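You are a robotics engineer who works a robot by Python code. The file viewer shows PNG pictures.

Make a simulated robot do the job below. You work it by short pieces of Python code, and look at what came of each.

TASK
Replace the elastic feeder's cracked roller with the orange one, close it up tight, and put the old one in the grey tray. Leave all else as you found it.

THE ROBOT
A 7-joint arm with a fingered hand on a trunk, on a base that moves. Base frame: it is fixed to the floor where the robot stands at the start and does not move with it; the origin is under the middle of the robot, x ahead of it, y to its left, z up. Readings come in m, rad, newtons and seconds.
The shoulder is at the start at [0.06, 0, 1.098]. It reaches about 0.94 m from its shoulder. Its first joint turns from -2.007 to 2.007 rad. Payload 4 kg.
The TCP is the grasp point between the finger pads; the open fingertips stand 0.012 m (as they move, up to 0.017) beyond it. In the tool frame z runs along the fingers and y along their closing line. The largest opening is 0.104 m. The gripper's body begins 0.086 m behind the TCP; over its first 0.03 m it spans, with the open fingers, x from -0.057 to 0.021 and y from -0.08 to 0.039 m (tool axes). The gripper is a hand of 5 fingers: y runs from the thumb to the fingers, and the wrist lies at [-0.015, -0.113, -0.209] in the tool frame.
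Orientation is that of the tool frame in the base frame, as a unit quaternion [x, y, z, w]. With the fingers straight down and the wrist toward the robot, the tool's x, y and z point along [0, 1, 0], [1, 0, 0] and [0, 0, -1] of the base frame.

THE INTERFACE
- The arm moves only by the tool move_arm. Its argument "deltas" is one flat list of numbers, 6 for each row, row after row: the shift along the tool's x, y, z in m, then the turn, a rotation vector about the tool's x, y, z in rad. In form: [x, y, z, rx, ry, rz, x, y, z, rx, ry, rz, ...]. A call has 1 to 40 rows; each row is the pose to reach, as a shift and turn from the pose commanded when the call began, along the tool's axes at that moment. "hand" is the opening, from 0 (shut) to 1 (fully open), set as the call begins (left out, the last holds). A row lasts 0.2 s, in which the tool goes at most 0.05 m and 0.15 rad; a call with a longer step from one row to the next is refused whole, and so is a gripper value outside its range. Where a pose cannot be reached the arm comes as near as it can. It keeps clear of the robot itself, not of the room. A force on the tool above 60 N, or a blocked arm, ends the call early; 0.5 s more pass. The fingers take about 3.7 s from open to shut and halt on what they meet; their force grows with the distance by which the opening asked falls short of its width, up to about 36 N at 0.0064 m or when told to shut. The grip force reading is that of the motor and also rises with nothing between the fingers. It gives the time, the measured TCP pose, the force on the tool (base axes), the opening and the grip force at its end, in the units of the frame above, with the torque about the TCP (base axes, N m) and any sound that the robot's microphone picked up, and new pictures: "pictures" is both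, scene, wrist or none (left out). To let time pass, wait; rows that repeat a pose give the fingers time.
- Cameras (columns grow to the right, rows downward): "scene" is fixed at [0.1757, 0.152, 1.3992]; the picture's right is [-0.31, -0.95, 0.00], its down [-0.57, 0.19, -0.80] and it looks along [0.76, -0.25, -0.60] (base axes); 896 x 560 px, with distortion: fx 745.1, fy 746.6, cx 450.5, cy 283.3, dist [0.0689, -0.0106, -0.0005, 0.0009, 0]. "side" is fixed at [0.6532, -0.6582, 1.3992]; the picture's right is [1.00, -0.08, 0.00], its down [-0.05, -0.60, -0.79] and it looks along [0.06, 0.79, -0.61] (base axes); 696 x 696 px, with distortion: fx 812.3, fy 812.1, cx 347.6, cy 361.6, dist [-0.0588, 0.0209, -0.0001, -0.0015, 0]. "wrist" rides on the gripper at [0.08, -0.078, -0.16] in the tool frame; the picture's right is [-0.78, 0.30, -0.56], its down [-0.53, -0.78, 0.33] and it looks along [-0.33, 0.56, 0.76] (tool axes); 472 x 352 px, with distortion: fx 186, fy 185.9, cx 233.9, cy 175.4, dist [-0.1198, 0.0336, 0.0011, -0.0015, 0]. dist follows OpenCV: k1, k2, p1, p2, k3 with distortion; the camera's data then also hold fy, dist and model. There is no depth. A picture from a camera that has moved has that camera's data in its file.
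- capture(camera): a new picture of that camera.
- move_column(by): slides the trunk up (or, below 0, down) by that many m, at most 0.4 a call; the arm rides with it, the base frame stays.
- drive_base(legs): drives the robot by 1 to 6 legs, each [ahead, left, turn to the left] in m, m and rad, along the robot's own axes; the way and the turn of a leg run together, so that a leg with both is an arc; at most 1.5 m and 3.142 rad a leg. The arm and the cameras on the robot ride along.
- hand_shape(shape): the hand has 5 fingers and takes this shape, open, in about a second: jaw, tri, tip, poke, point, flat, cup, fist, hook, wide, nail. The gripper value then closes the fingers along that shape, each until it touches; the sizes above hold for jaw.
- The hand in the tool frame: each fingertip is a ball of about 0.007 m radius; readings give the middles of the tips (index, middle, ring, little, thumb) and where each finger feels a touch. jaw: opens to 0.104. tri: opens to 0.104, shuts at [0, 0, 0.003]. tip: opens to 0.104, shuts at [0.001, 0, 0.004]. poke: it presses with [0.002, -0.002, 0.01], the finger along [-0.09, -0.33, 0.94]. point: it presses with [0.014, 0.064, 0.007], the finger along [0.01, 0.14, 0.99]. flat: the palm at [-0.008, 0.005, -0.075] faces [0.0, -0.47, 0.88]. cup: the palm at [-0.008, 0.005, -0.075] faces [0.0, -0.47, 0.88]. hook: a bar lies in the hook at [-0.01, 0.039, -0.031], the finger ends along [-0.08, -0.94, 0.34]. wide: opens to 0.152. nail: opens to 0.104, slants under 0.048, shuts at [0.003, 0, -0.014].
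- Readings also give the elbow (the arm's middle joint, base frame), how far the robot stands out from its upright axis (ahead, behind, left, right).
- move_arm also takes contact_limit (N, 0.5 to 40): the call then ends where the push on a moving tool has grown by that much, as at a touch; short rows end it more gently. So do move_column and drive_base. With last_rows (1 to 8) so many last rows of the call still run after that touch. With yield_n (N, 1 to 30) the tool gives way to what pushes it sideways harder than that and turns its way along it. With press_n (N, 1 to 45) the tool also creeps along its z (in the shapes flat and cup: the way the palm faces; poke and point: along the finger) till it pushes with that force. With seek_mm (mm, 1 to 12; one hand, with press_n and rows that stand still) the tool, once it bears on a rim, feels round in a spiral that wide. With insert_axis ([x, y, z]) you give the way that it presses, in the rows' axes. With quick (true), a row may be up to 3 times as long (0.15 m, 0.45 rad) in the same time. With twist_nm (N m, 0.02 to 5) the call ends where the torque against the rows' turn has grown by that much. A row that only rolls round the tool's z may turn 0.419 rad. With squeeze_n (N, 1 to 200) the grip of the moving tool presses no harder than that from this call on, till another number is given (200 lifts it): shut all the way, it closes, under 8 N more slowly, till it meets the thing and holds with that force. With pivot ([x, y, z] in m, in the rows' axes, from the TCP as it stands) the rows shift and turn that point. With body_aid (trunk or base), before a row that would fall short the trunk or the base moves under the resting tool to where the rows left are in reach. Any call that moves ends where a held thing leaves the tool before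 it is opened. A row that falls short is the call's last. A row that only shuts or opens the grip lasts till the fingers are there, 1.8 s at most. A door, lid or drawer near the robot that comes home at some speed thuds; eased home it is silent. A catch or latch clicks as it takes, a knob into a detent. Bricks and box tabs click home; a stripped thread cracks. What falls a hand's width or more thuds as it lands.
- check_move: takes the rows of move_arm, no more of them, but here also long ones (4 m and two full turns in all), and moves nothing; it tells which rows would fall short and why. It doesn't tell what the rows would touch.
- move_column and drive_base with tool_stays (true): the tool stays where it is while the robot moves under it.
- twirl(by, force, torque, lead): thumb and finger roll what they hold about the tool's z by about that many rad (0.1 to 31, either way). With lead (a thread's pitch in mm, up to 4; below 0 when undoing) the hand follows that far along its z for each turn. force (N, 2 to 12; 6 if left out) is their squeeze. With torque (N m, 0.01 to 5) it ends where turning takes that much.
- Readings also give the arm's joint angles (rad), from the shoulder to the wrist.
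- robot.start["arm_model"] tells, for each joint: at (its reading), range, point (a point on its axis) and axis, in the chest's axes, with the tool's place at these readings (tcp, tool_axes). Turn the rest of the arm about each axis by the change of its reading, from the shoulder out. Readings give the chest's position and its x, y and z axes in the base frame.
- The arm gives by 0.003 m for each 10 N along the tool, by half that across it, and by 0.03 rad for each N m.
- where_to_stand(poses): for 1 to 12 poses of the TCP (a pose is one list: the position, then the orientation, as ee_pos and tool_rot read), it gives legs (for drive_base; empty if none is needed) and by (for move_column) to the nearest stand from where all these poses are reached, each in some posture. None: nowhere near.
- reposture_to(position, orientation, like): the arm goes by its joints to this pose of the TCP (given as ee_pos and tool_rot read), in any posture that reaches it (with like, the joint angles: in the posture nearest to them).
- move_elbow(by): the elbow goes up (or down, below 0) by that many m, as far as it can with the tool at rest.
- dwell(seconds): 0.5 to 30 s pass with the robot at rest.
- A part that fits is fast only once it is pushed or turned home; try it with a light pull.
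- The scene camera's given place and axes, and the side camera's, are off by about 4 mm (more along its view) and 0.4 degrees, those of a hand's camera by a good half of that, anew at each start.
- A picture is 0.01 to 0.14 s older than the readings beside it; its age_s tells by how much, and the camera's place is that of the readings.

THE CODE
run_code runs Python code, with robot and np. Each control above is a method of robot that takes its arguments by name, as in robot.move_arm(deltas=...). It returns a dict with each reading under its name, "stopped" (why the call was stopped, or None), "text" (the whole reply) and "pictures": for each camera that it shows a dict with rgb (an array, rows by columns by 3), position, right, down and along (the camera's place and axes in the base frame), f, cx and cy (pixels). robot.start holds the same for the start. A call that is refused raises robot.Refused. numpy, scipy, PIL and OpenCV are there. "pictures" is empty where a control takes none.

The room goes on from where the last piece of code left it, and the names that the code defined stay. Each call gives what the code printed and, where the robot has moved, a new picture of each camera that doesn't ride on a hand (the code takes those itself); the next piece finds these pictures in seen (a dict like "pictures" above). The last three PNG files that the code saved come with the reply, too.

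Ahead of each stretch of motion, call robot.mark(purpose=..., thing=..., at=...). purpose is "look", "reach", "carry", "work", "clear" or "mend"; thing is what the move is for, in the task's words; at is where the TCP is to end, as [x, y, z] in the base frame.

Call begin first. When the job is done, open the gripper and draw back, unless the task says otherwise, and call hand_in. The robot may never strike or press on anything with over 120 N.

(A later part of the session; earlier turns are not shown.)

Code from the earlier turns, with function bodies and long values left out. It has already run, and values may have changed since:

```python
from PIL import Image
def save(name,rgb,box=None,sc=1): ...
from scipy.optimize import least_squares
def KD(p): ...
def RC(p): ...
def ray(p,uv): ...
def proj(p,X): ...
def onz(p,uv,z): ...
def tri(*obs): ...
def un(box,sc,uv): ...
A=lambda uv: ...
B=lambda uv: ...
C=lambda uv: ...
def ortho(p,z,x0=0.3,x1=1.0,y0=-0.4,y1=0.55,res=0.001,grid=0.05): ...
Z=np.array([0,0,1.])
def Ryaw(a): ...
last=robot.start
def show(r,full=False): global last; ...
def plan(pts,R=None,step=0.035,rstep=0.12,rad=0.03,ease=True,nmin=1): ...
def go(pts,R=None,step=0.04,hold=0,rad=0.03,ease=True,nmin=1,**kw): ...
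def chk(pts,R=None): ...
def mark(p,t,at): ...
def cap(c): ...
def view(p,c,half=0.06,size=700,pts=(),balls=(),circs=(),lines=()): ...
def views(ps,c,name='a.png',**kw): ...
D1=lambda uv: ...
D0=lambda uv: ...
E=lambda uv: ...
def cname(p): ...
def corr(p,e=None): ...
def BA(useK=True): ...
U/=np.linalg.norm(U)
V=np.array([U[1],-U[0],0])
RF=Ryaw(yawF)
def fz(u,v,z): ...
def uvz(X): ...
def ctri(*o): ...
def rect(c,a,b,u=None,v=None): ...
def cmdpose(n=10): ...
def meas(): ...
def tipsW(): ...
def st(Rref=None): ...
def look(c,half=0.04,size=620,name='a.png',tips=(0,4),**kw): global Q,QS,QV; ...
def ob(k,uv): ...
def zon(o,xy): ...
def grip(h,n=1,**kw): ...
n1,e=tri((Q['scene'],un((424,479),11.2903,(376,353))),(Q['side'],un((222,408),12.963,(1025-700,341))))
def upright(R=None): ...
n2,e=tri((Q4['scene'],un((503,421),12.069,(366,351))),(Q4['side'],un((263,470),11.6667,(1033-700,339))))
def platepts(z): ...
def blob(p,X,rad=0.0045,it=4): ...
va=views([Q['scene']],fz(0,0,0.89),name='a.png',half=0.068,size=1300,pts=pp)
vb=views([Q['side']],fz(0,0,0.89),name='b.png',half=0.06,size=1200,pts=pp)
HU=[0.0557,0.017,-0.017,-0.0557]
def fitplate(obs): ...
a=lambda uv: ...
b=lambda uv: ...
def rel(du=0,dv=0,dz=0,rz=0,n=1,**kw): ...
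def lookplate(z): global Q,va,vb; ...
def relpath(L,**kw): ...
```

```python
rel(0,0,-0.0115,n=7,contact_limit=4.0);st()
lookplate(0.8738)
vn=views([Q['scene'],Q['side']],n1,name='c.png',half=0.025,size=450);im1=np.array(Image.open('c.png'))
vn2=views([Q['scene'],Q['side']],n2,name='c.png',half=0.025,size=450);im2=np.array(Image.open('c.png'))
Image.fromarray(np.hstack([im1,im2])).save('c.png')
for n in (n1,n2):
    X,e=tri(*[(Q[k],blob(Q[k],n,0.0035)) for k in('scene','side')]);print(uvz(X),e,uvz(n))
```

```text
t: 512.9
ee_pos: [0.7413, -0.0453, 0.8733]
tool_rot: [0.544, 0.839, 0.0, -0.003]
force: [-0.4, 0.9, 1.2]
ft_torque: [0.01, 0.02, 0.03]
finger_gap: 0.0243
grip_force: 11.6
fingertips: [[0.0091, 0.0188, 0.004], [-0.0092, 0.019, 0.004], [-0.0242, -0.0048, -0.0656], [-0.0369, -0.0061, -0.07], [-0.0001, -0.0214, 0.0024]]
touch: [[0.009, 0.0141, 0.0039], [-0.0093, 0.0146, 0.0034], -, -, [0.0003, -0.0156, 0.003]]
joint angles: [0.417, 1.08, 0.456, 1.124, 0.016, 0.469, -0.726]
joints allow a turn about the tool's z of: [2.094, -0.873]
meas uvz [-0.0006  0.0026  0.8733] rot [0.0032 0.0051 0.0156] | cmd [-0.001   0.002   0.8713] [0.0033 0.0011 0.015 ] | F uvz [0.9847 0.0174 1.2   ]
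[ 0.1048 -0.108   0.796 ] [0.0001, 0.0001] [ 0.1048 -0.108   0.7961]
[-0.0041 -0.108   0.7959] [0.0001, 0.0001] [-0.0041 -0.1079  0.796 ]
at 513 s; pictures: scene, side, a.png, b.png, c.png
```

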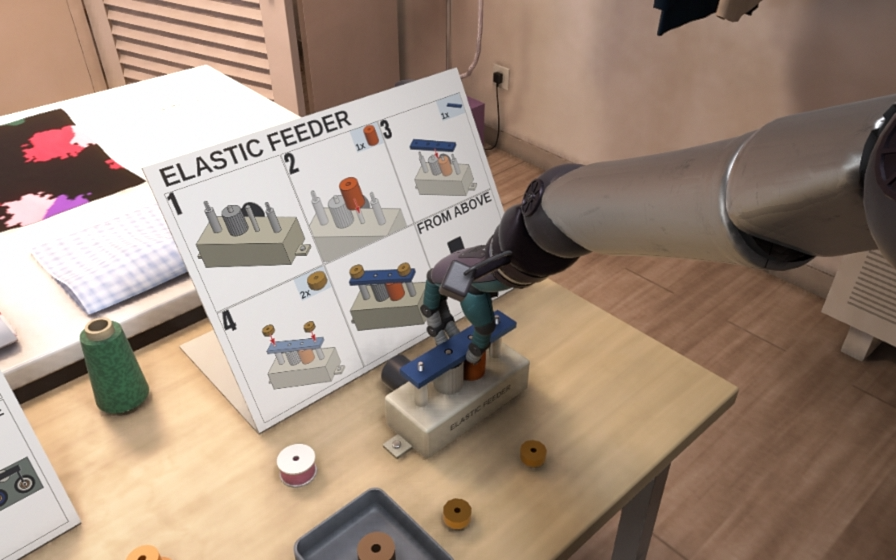

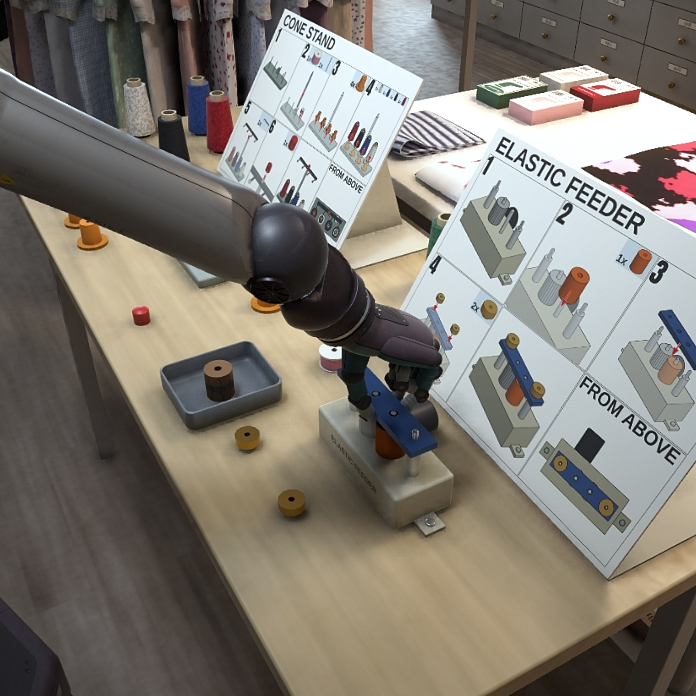

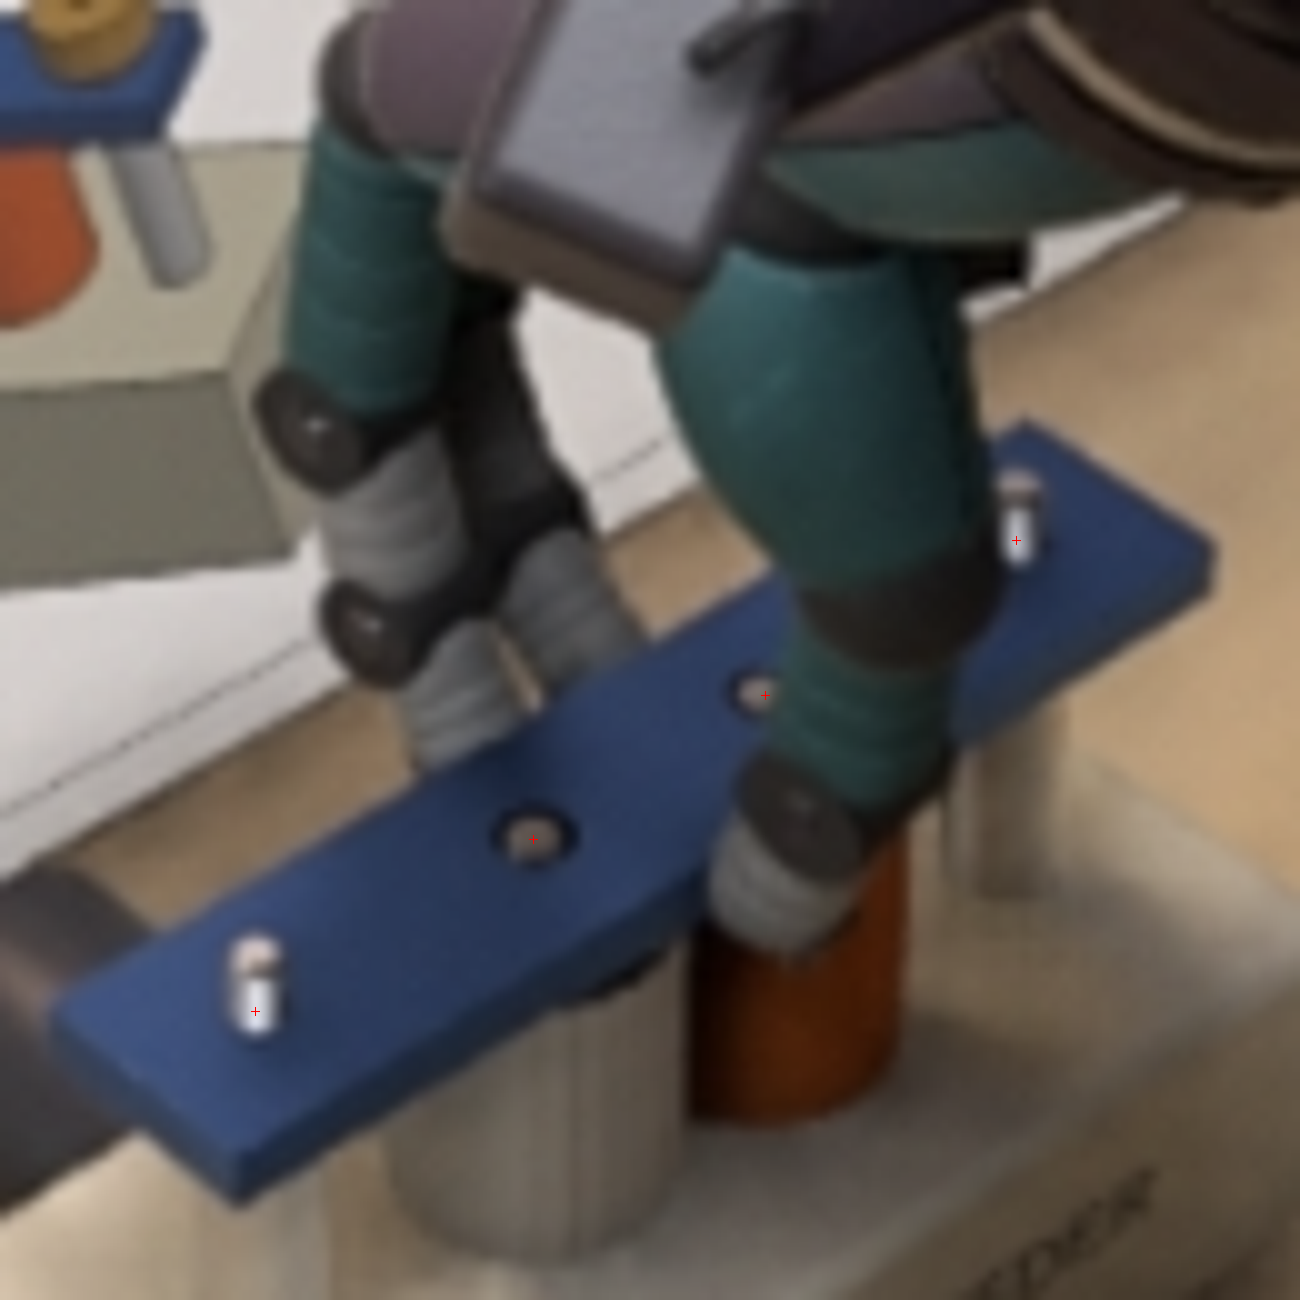

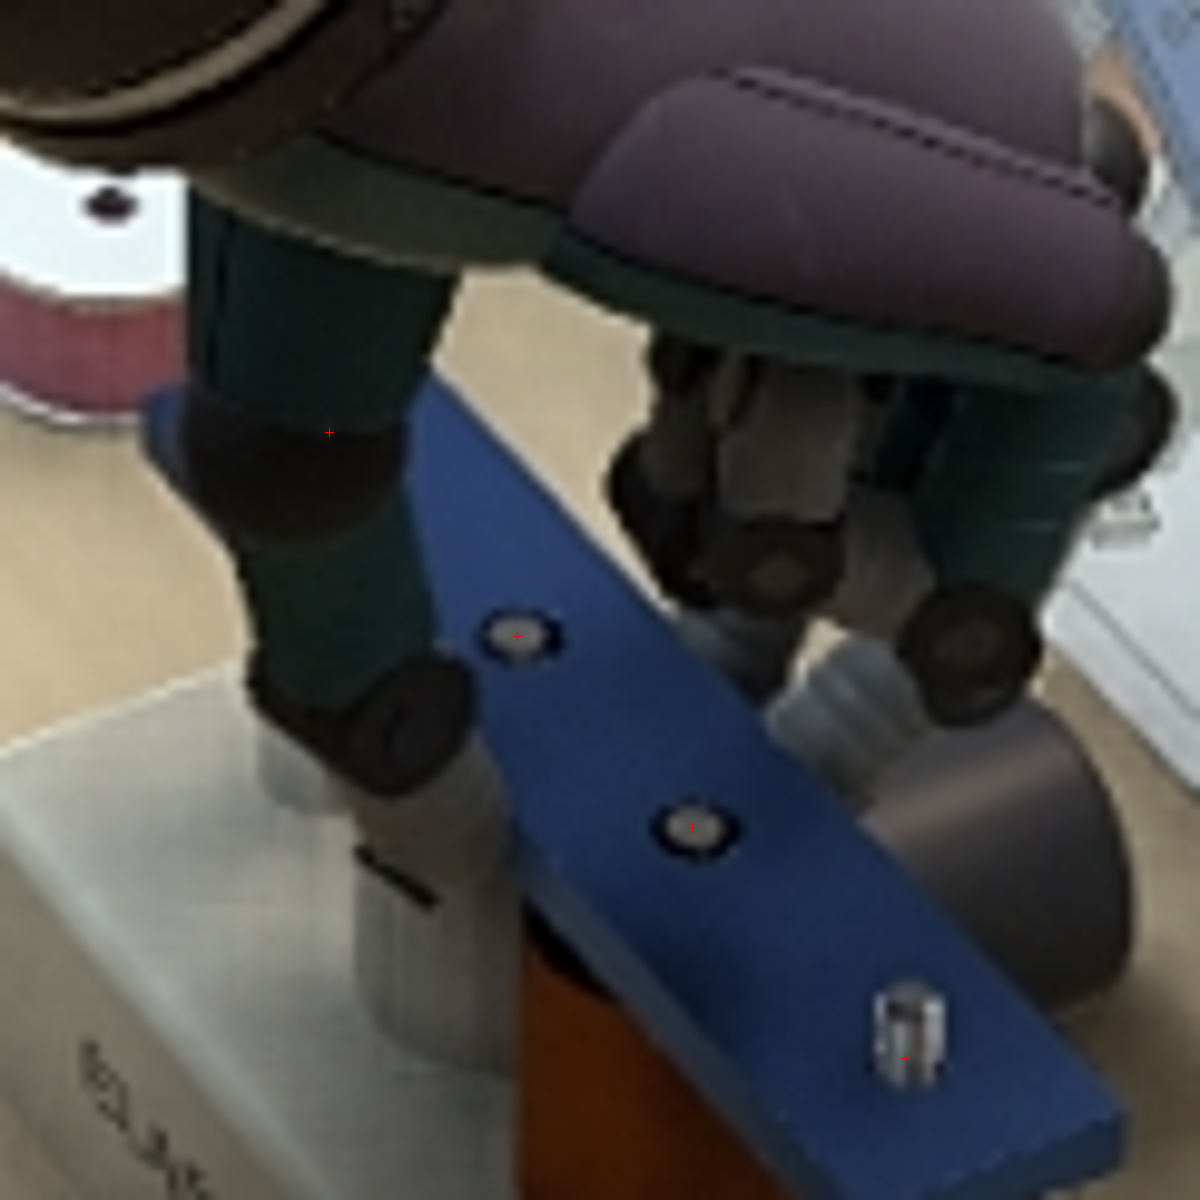

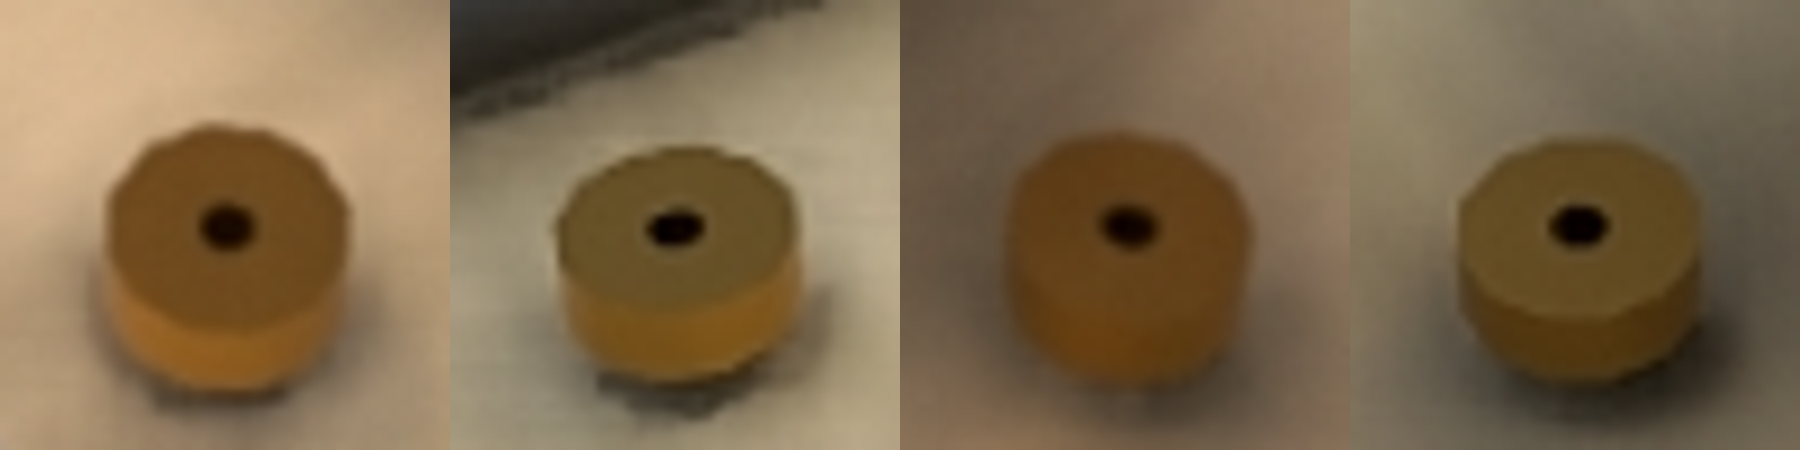

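```python
mark('clear','top plate of the elastic feeder',fz(0,0,0.915))
grip(0.44)
g1=n1+V*0.0015-Z*0.002
mark('reach','left thumb nut of the elastic feeder',g1)
p,R=cmdpose()
go([p+Z*0.05,fz(0.09,-0.10,0.90),g1+Z*0.065],RF,step=0.04,rad=0.025)
show(robot.hand_shape(shape='tip'))
go([g1],RF,nmin=9,hand=0.38);st()
look(g1,circs=[(n1,0.014)])
```

```text
t: 514.2
ee_pos: [0.7411, -0.0457, 0.8706]
tool_rot: [0.544, 0.839, 0.0, -0.003]
force: [0.4, -0.4, 0.1]
mean force: [-0.22, 0.07, 0.78]
ft_torque: [-0.02, 0.01, -0.01]
finger_gap: 0.046
grip_force: 0.0
fingertips: [[0.0089, 0.03, 0.0038], [-0.0083, 0.0299, 0.0039], [-0.0246, -0.0075, -0.0563], [-0.0356, -0.0083, -0.0632], [0.0006, -0.0305, 0.0033]]
joint angles: [0.415, 1.084, 0.454, 1.124, 0.016, 0.468, -0.726]
joints allow a turn about the tool's z of: [2.094, -0.873]
t: 516.4
ee_pos: [0.598, 0.0074, 0.8597]
tool_rot: [0.538, 0.843, -0.002, 0.0]
force: [-0.4, 0.9, 0.5]
ft_torque: [0.0, -0.01, -0.01]
finger_gap: 0.046
grip_force: 0.0
fingertips: [[0.0089, 0.03, 0.0038], [-0.0083, 0.0299, 0.0039], [-0.0246, -0.0075, -0.0563], [-0.0357, -0.0085, -0.0621], [0.0006, -0.0305, 0.0033]]
joint angles: [0.531, 0.833, 0.538, 1.766, 0.044, 0.093, -0.733]
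joints allow a turn about the tool's z of: [3.665, -2.967]
t: 517.3
ee_pos: [0.5975, 0.0069, 0.8599]
tool_rot: [0.538, 0.843, -0.002, -0.001]
force: [0.4, 0.2, -0.6]
ft_torque: [0.02, 0.0, 0.02]
finger_gap: 0.0972
grip_force: 0.1
fingertips: [[0.0006, 0.0567, 0.0034], [-0.0091, -0.004, -0.0434], [-0.0246, -0.0075, -0.0563], [-0.0357, -0.0085, -0.0621], [0.0006, -0.0596, 0.0021]]
joint angles: [0.532, 0.833, 0.538, 1.766, 0.044, 0.094, -0.733]
t: 519.9
ee_pos: [0.5974, 0.0039, 0.793]
tool_rot: [0.538, 0.843, -0.002, -0.001]
force: [1.0, 1.1, 0.4]
ft_torque: [-0.03, 0.01, -0.02]
finger_gap: 0.0408
grip_force: 0.1
fingertips: [[0.0005, 0.0269, 0.0035], [-0.0088, -0.0045, -0.047], [-0.0246, -0.0075, -0.0563], [-0.0357, -0.0085, -0.0621], [0.0004, -0.027, 0.0033]]
joint angles: [0.529, 1.002, 0.522, 1.733, -0.003, -0.021, -0.77]
joints allow a turn about the tool's z of: [0.873, -2.967]
meas uvz [ 0.1047 -0.1071  0.793 ] rot [ 0.0044 -0.0005  0.0012] | cmd [ 0.1052 -0.1066  0.7934] [ 0.0002  0.0006 -0.0005] | F uvz [0.5749 1.3709 0.4   ]
at 520 s; pictures: scene, side, a.png
```

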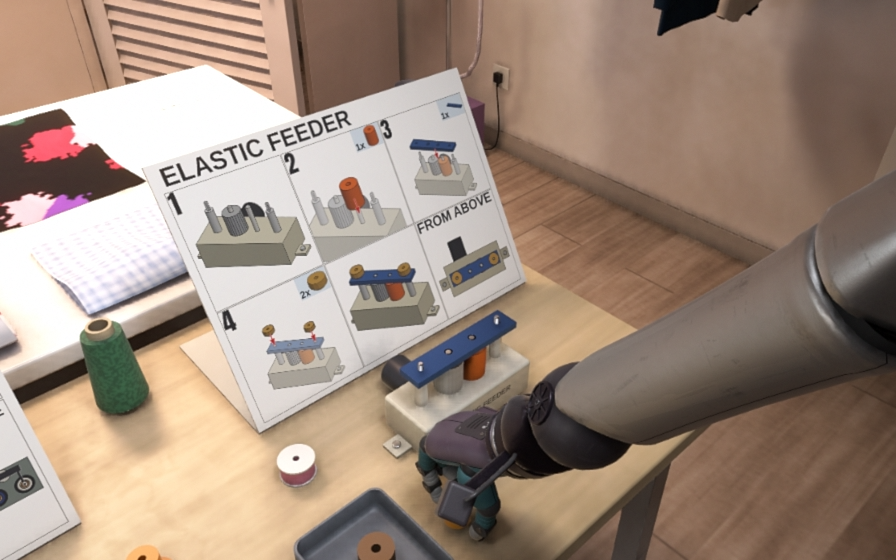

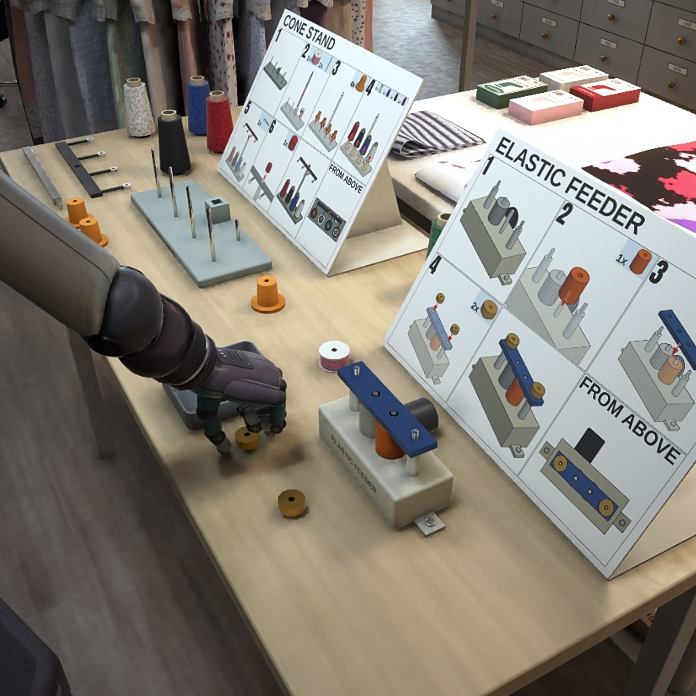

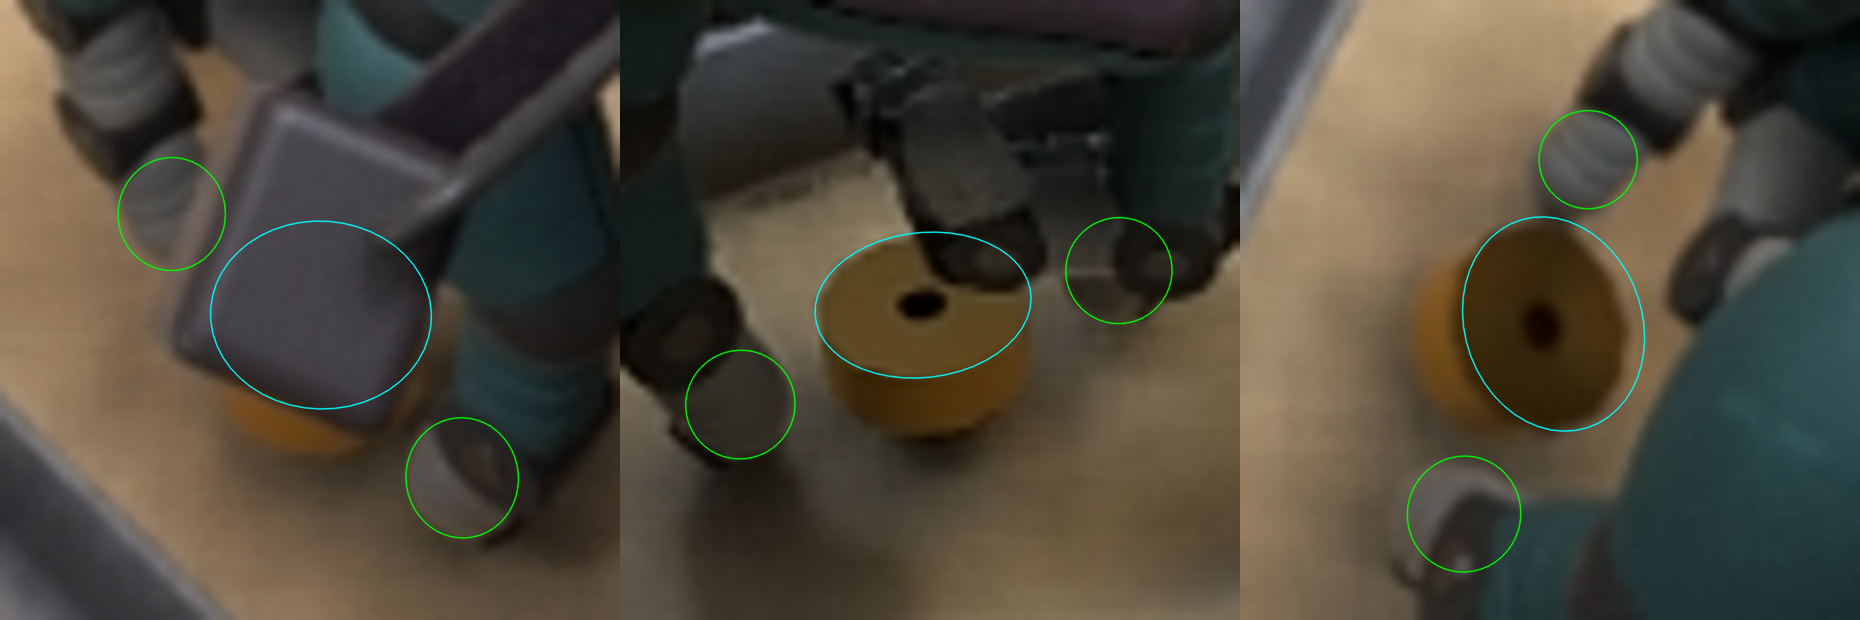

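```python
grip(0.0,n=2,squeeze_n=8);st()
look(g1,circs=[(n1,0.014)],name='b.png')
assert 0.016<last['finger_gap']<0.030
mark('carry','left thumb nut of the elastic feeder',fz(0.0557,0.0015,0.891))
h1=fz(0.0553,0.0016,0.8985)
p,R=cmdpose()
go([p+Z*0.09,fz(0.058,-0.02,0.925),h1+Z*0.012,h1],RF,step=0.032,rad=0.03);st()
def looknut(u,z):
    c=fz(u,0,z)
    look(c-Z*0.006,tips=(),half=0.027,circs=[(c,0.0138),(c-Z*0.01,0.0138)],pts=[c])
    try:
        X,e=tri(*[(Q[k],blob(Q[k],c,0.0035)) for k in('scene','side')]);print('nut top',uvz(X),e);return X
    except Exception as ex: print(ex)
X=looknut(0.0556,0.9005)
```

```text
t: 522.0
ee_pos: [0.5974, 0.0039, 0.7928]
tool_rot: [0.538, 0.843, -0.002, -0.001]
force: [-0.5, 0.4, -0.7]
mean force: [0.05, 0.04, 0.11]
ft_torque: [-0.04, -0.01, 0.0]
finger_gap: 0.0229
grip_force: 8.3
fingertips: [[-0.0001, 0.0165, 0.0038], [-0.0094, -0.0039, -0.0561], [-0.0239, -0.0068, -0.0637], [-0.0361, -0.0067, -0.0691], [-0.0003, -0.0192, 0.0024]]
touch: [[0.0002, 0.0134, 0.0049], -, -, -, [0.001, -0.0133, 0.0025]]
joint angles: [0.529, 1.002, 0.522, 1.733, -0.003, -0.023, -0.77]
joints allow a turn about the tool's z of: [0.873, -2.967]
meas uvz [ 0.1047 -0.1071  0.7928] rot [ 0.0044 -0.0005  0.0012] | cmd [ 0.1055 -0.1066  0.7935] [-0.001   0.0005  0.0001] | F uvz [ 0.5737 -0.2844 -0.7   ]
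t: 524.5
ee_pos: [0.7166, 0.0041, 0.9001]
tool_rot: [0.538, 0.843, -0.002, -0.001]
force: [-0.7, -0.1, -0.6]
ft_torque: [0.02, 0.03, -0.02]
finger_gap: 0.0229
grip_force: 7.9
fingertips: [[-0.0001, 0.0165, 0.0038], [-0.009, -0.0027, -0.0585], [-0.0248, -0.0035, -0.0658], [-0.0373, -0.0064, -0.0708], [-0.0003, -0.0192, 0.0024]]
touch: [[-0.0005, 0.0133, 0.0038], -, -, -, [0.0011, -0.0128, 0.0031]]
joint angles: [0.342, 0.949, 0.414, 1.279, 0.059, 0.408, -0.668]
joints allow a turn about the tool's z of: [2.443, -1.222]
meas uvz [0.0546 0.0011 0.9001] rot [ 0.0044 -0.0005  0.0012] | cmd [0.0554 0.0017 0.8986] [-0.0021 -0.0007 -0.0001] | F uvz [ 0.2049 -0.6768 -0.6   ]
nut top [ 0.0574 -0.0002  0.9   ] [0.0009, 0.0009]
at 525 s; pictures: scene, side, b.png, a.png
```

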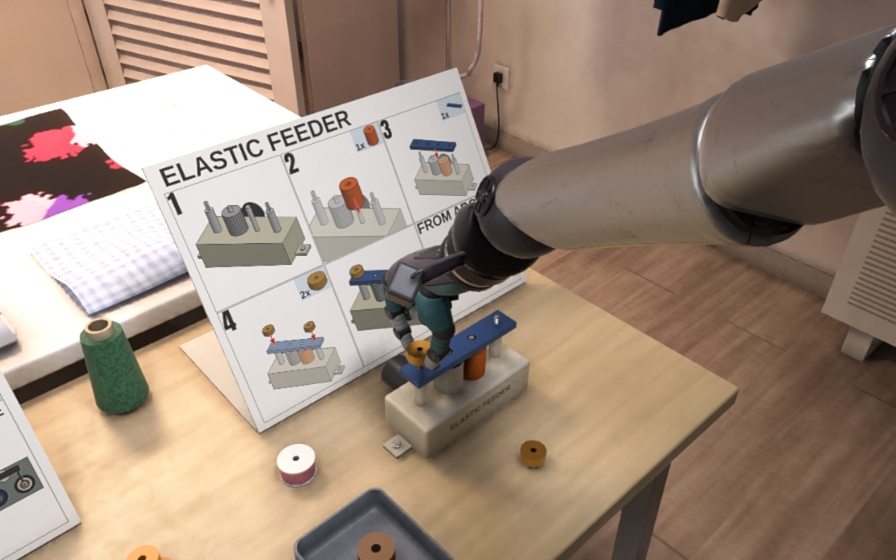

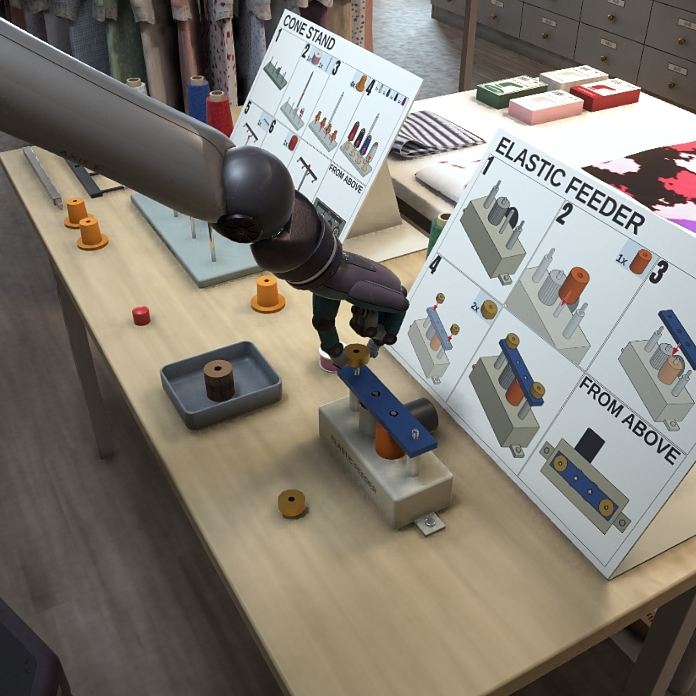

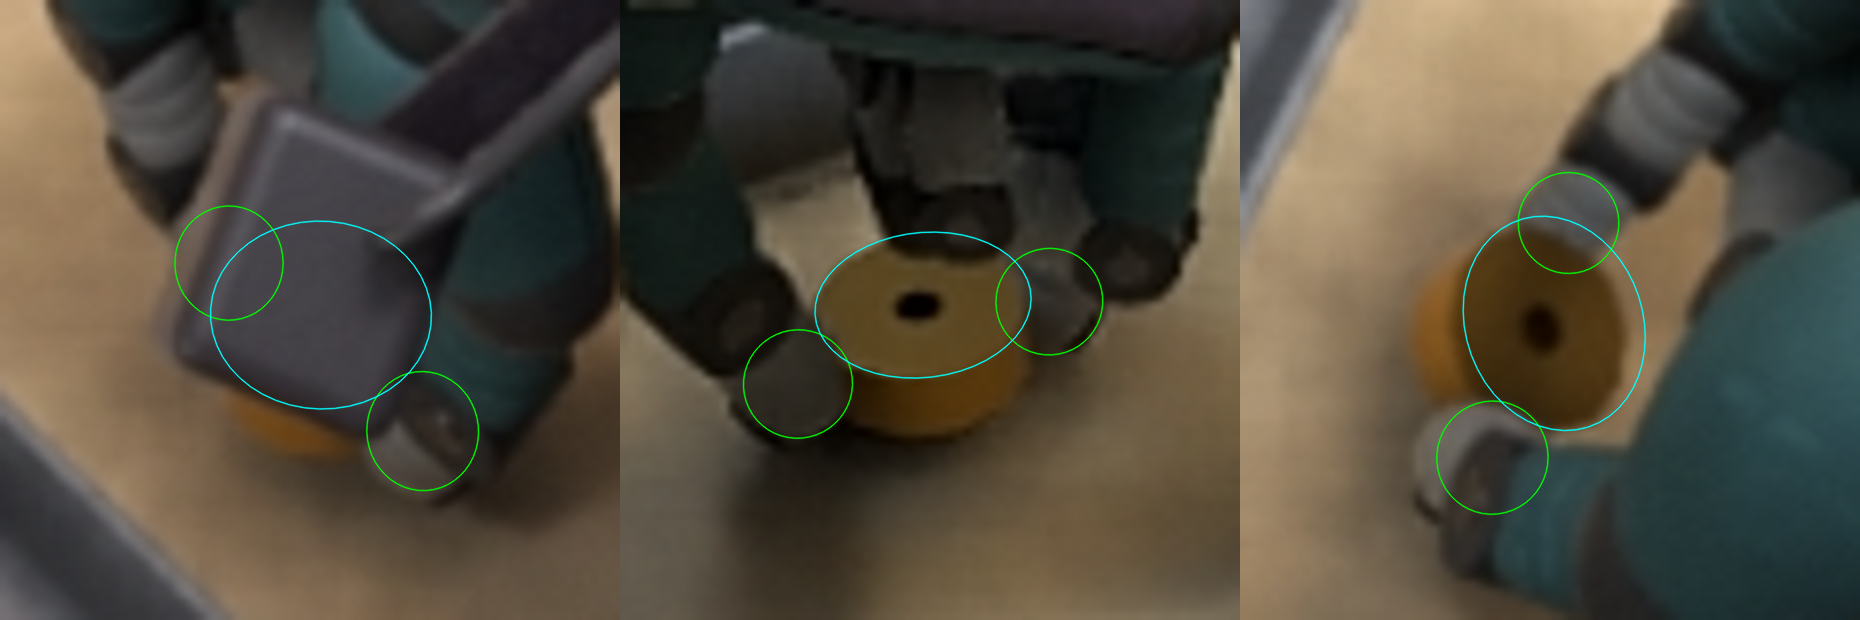

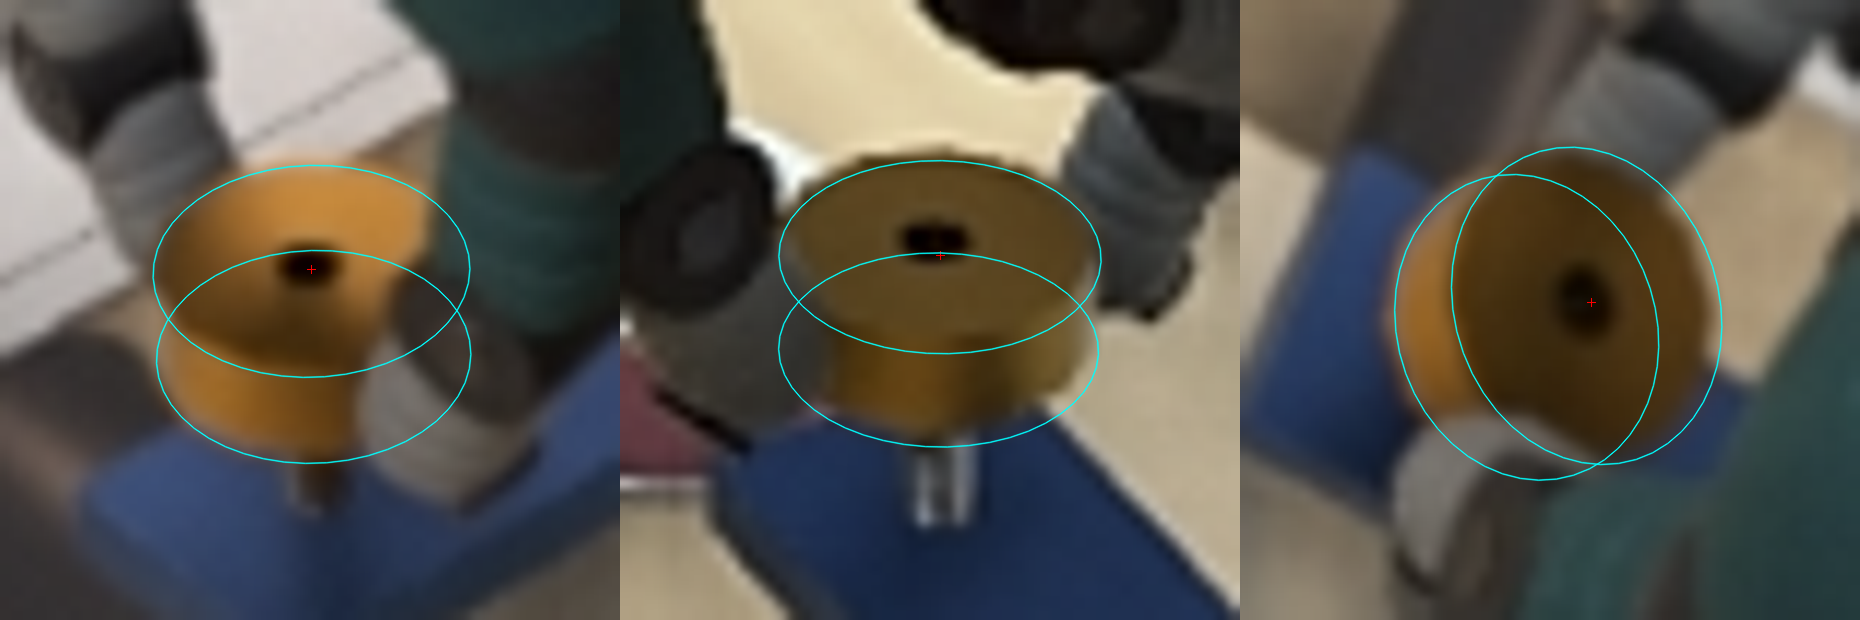

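```python
X,e=tri(ob('scene',(308,265)),ob('side',(934,240)));x=uvz(X);print(x,e)
du,dv=(0.0556-x[0])*0.75,(0.0001-x[1])*0.75
D=x[2]-0.8915
relpath([(du,dv,-z) for z in np.linspace(0.001,D,9)],contact_limit=2.0);st()
X=looknut(0.0556,0.8928)
```

```text
[ 0.0563 -0.0003  0.9017] [0.0001, 0.0001]
t: 526.8
ee_pos: [0.717, 0.0042, 0.8907]
tool_rot: [0.538, 0.843, -0.002, -0.001]
force: [1.5, 0.8, -0.8]
ft_torque: [-0.01, 0.01, -0.02]
finger_gap: 0.0218
grip_force: 8.2
fingertips: [[0.0005, 0.0181, 0.004], [-0.009, -0.0027, -0.0585], [-0.0248, -0.0035, -0.0658], [-0.0373, -0.0064, -0.0708], [-0.0003, -0.0192, 0.0024]]
touch: [[0.0006, 0.0135, 0.0033], -, -, -, [0.0006, -0.0125, 0.0028]]
joint angles: [0.346, 0.965, 0.417, 1.281, 0.058, 0.393, -0.675]
joints allow a turn about the tool's z of: [2.443, -1.222]
stopped in row 9: the force on the tool changed by as much as was asked; the commanded pose now lies on the row's line, as far along as the tool got
meas uvz [0.0545 0.0015 0.8907] rot [ 0.0044 -0.0005  0.0012] | cmd [0.0547 0.0018 0.8907] [-0.0005 -0.0012 -0.0001] | F uvz [ 0.0919  1.6975 -0.8   ]
nut top [ 0.0568 -0.      0.8912] [0.0008, 0.0008]
at 527 s; pictures: scene, side, a.png
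```

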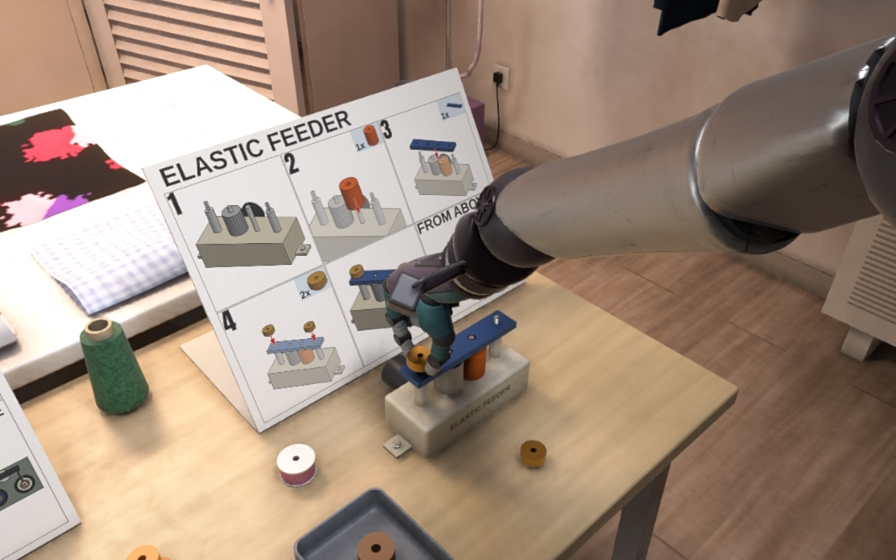

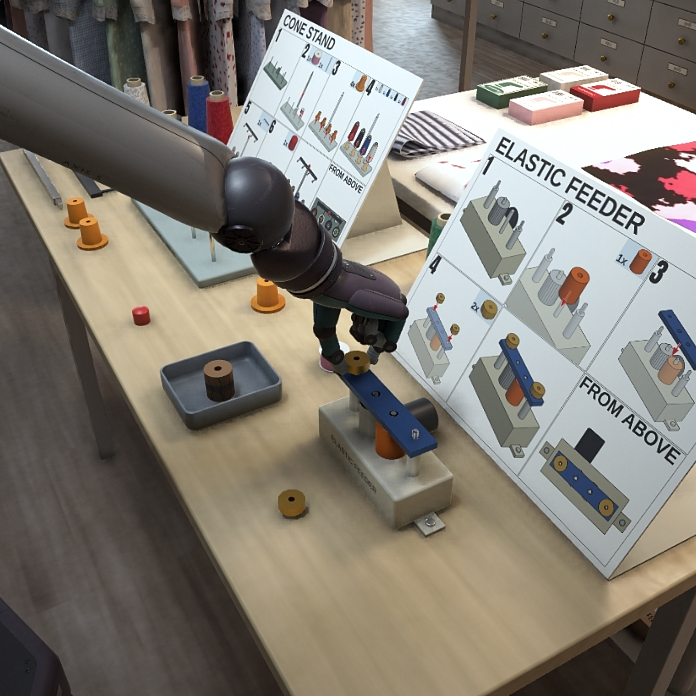

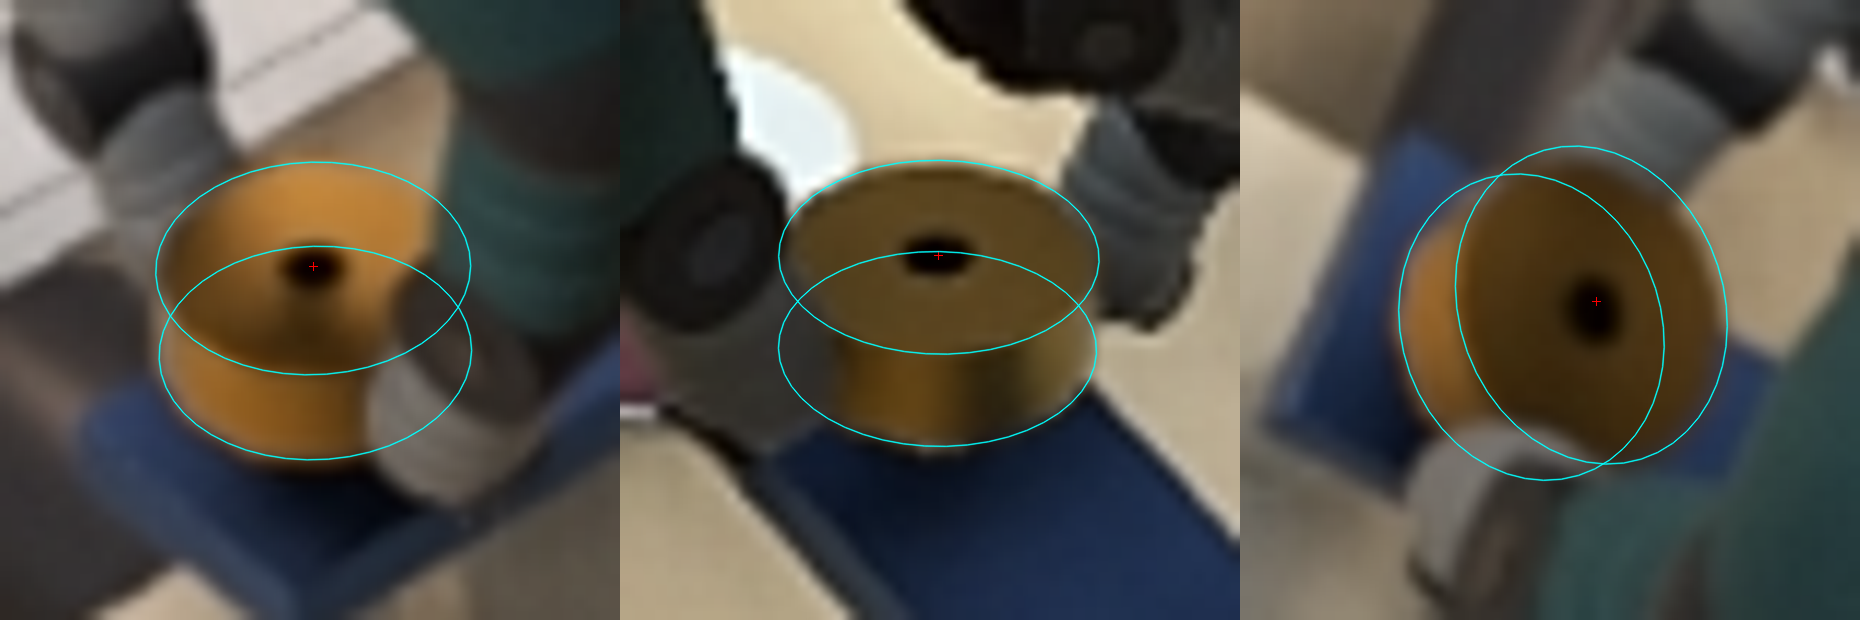

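```python
mark('work','left thumb nut of the elastic feeder',fz(0.0557,0.001,0.887))
r=show(robot.twirl(by=20,lead=1.0,force=7));st()
X=looknut(0.0556,0.8928-r['fingers rolled']/2/np.pi*0.001)
```

```text
t: 580.3
ee_pos: [0.7166, 0.0056, 0.8874]
tool_rot: [0.538, 0.843, -0.002, -0.001]
force: [0.6, 0.2, -0.2]
ft_torque: [-0.02, 0.03, 0.0]
finger_gap: 0.0294
grip_force: 0.1
fingertips: [[0.0064, 0.0215, 0.0039], [-0.0093, -0.0037, -0.0507], [-0.0244, -0.0062, -0.0585], [-0.0372, -0.0072, -0.0654], [-0.0057, -0.022, 0.0033]]
joint angles: [0.346, 0.97, 0.417, 1.279, 0.056, 0.389, -0.677]
fingers rolled: 19.862
strokes: 27
stopped: it turns too hard, or the strokes slip, at about 0.18 N m
meas uvz [0.0559 0.0017 0.8874] rot [ 0.0044 -0.0005  0.0012] | cmd [0.0549 0.0018 0.8877] [ 0.0015  0.     -0.0013] | F uvz [-0.072   0.6283 -0.2   ]
nut top [0.0573 0.0003 0.8867] [0.0009, 0.0009]
at 580 s; pictures: scene, side, a.png
```

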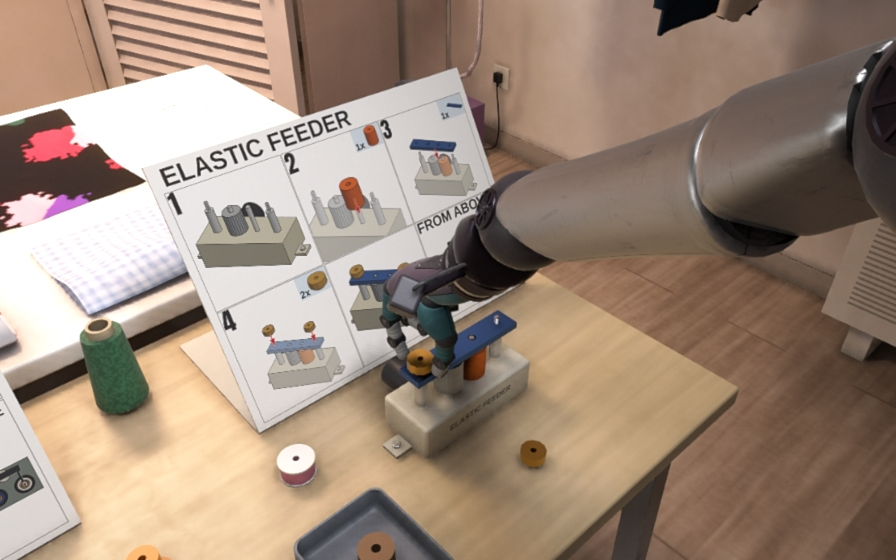

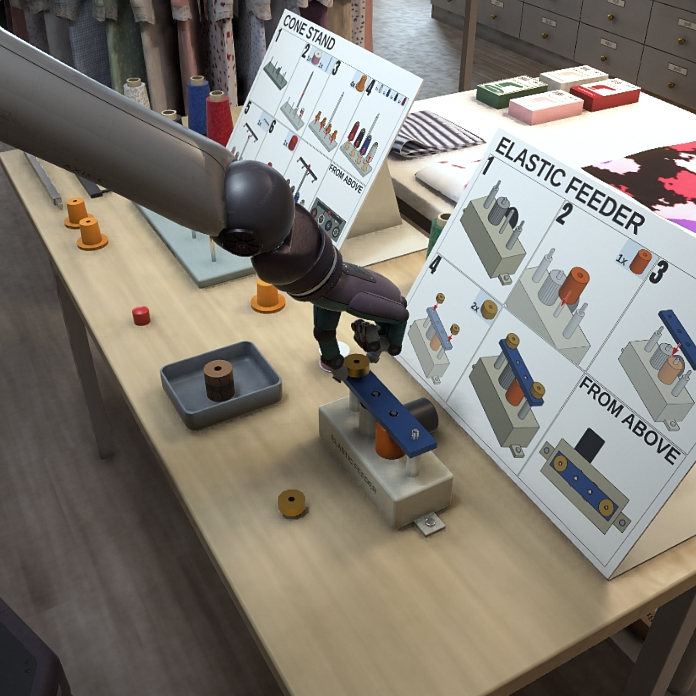

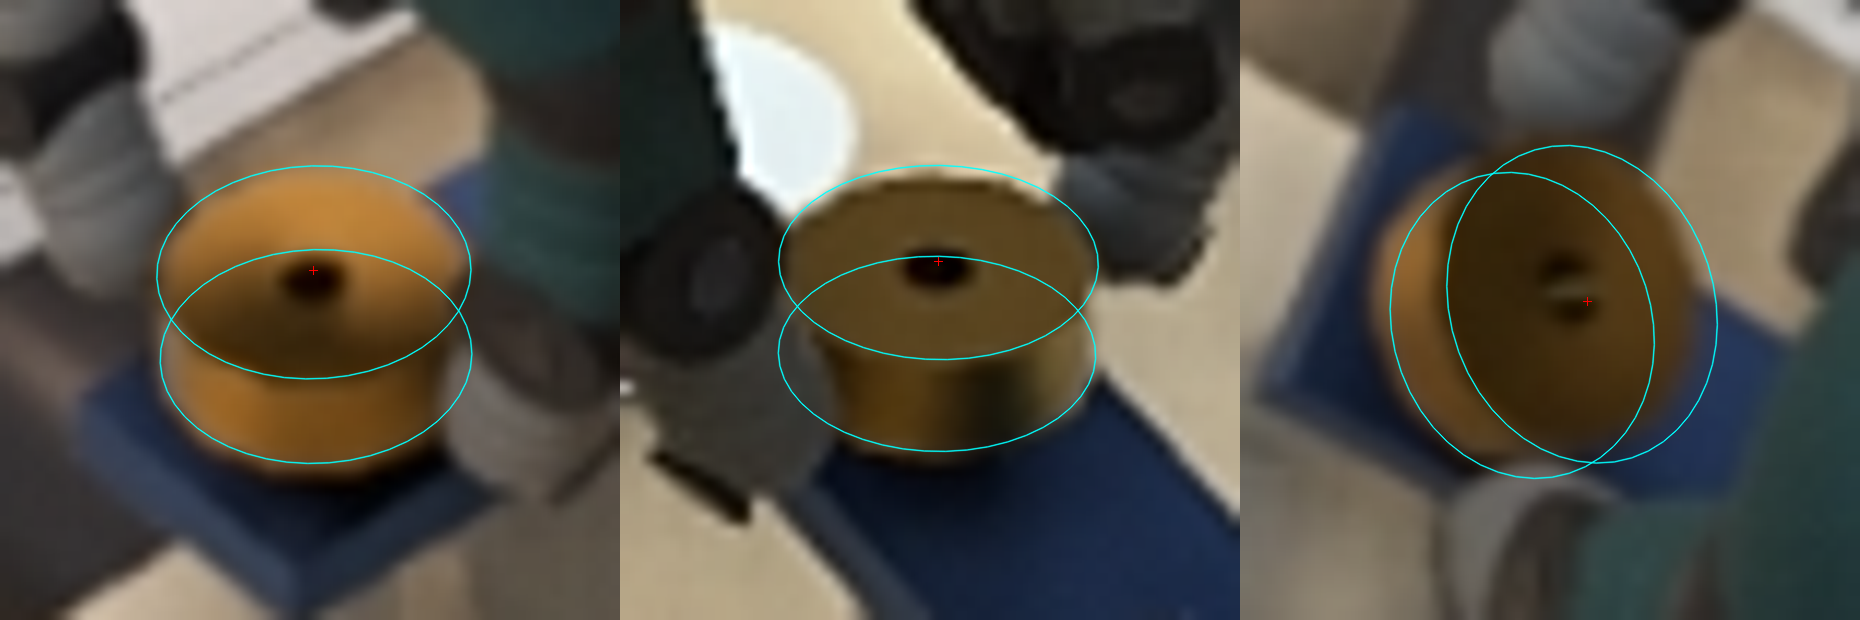

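```python
X,e=tri(ob('scene',(311,279)),ob('side',(937,269)));print(uvz(X),e)
Qa=dict(Q)
r=show(robot.twirl(by=1.5,lead=1.0,force=12,torque=0.28));st()
X=looknut(0.0556,0.8888)
```

```text
[0.0558 0.0001 0.8886] [0.0, 0.0]
t: 611.3
ee_pos: [0.7138, 0.0033, 0.888]
tool_rot: [0.384, 0.923, 0.003, -0.002]
force: [-0.9, -0.1, 0.1]
ft_torque: [0.01, 0.01, -0.05]
finger_gap: 0.0432
grip_force: 0.0
fingertips: [[0.0002, 0.0285, 0.0036], [-0.0084, -0.0042, -0.0465], [-0.0247, -0.0072, -0.0554], [-0.0353, -0.0077, -0.0629], [-0.0002, -0.0293, 0.0034]]
joint angles: [0.48, 1.093, 0.639, 1.145, -0.012, 0.632, -1.03]
fingers rolled: 0.977
strokes: 2
stopped: the twist at the wrist rose to the torque asked for
meas uvz [ 0.055  -0.0018  0.888 ] rot [-0.0029  0.0066 -0.3464] | cmd [ 0.0549 -0.002   0.8873] [-0.0032  0.0053 -0.3521] | F uvz [ 0.2894 -0.8581  0.1   ]
nut top [ 0.0568 -0.0003  0.8869] [0.0012, 0.0012]
at 611 s; pictures: scene, side, a.png
```

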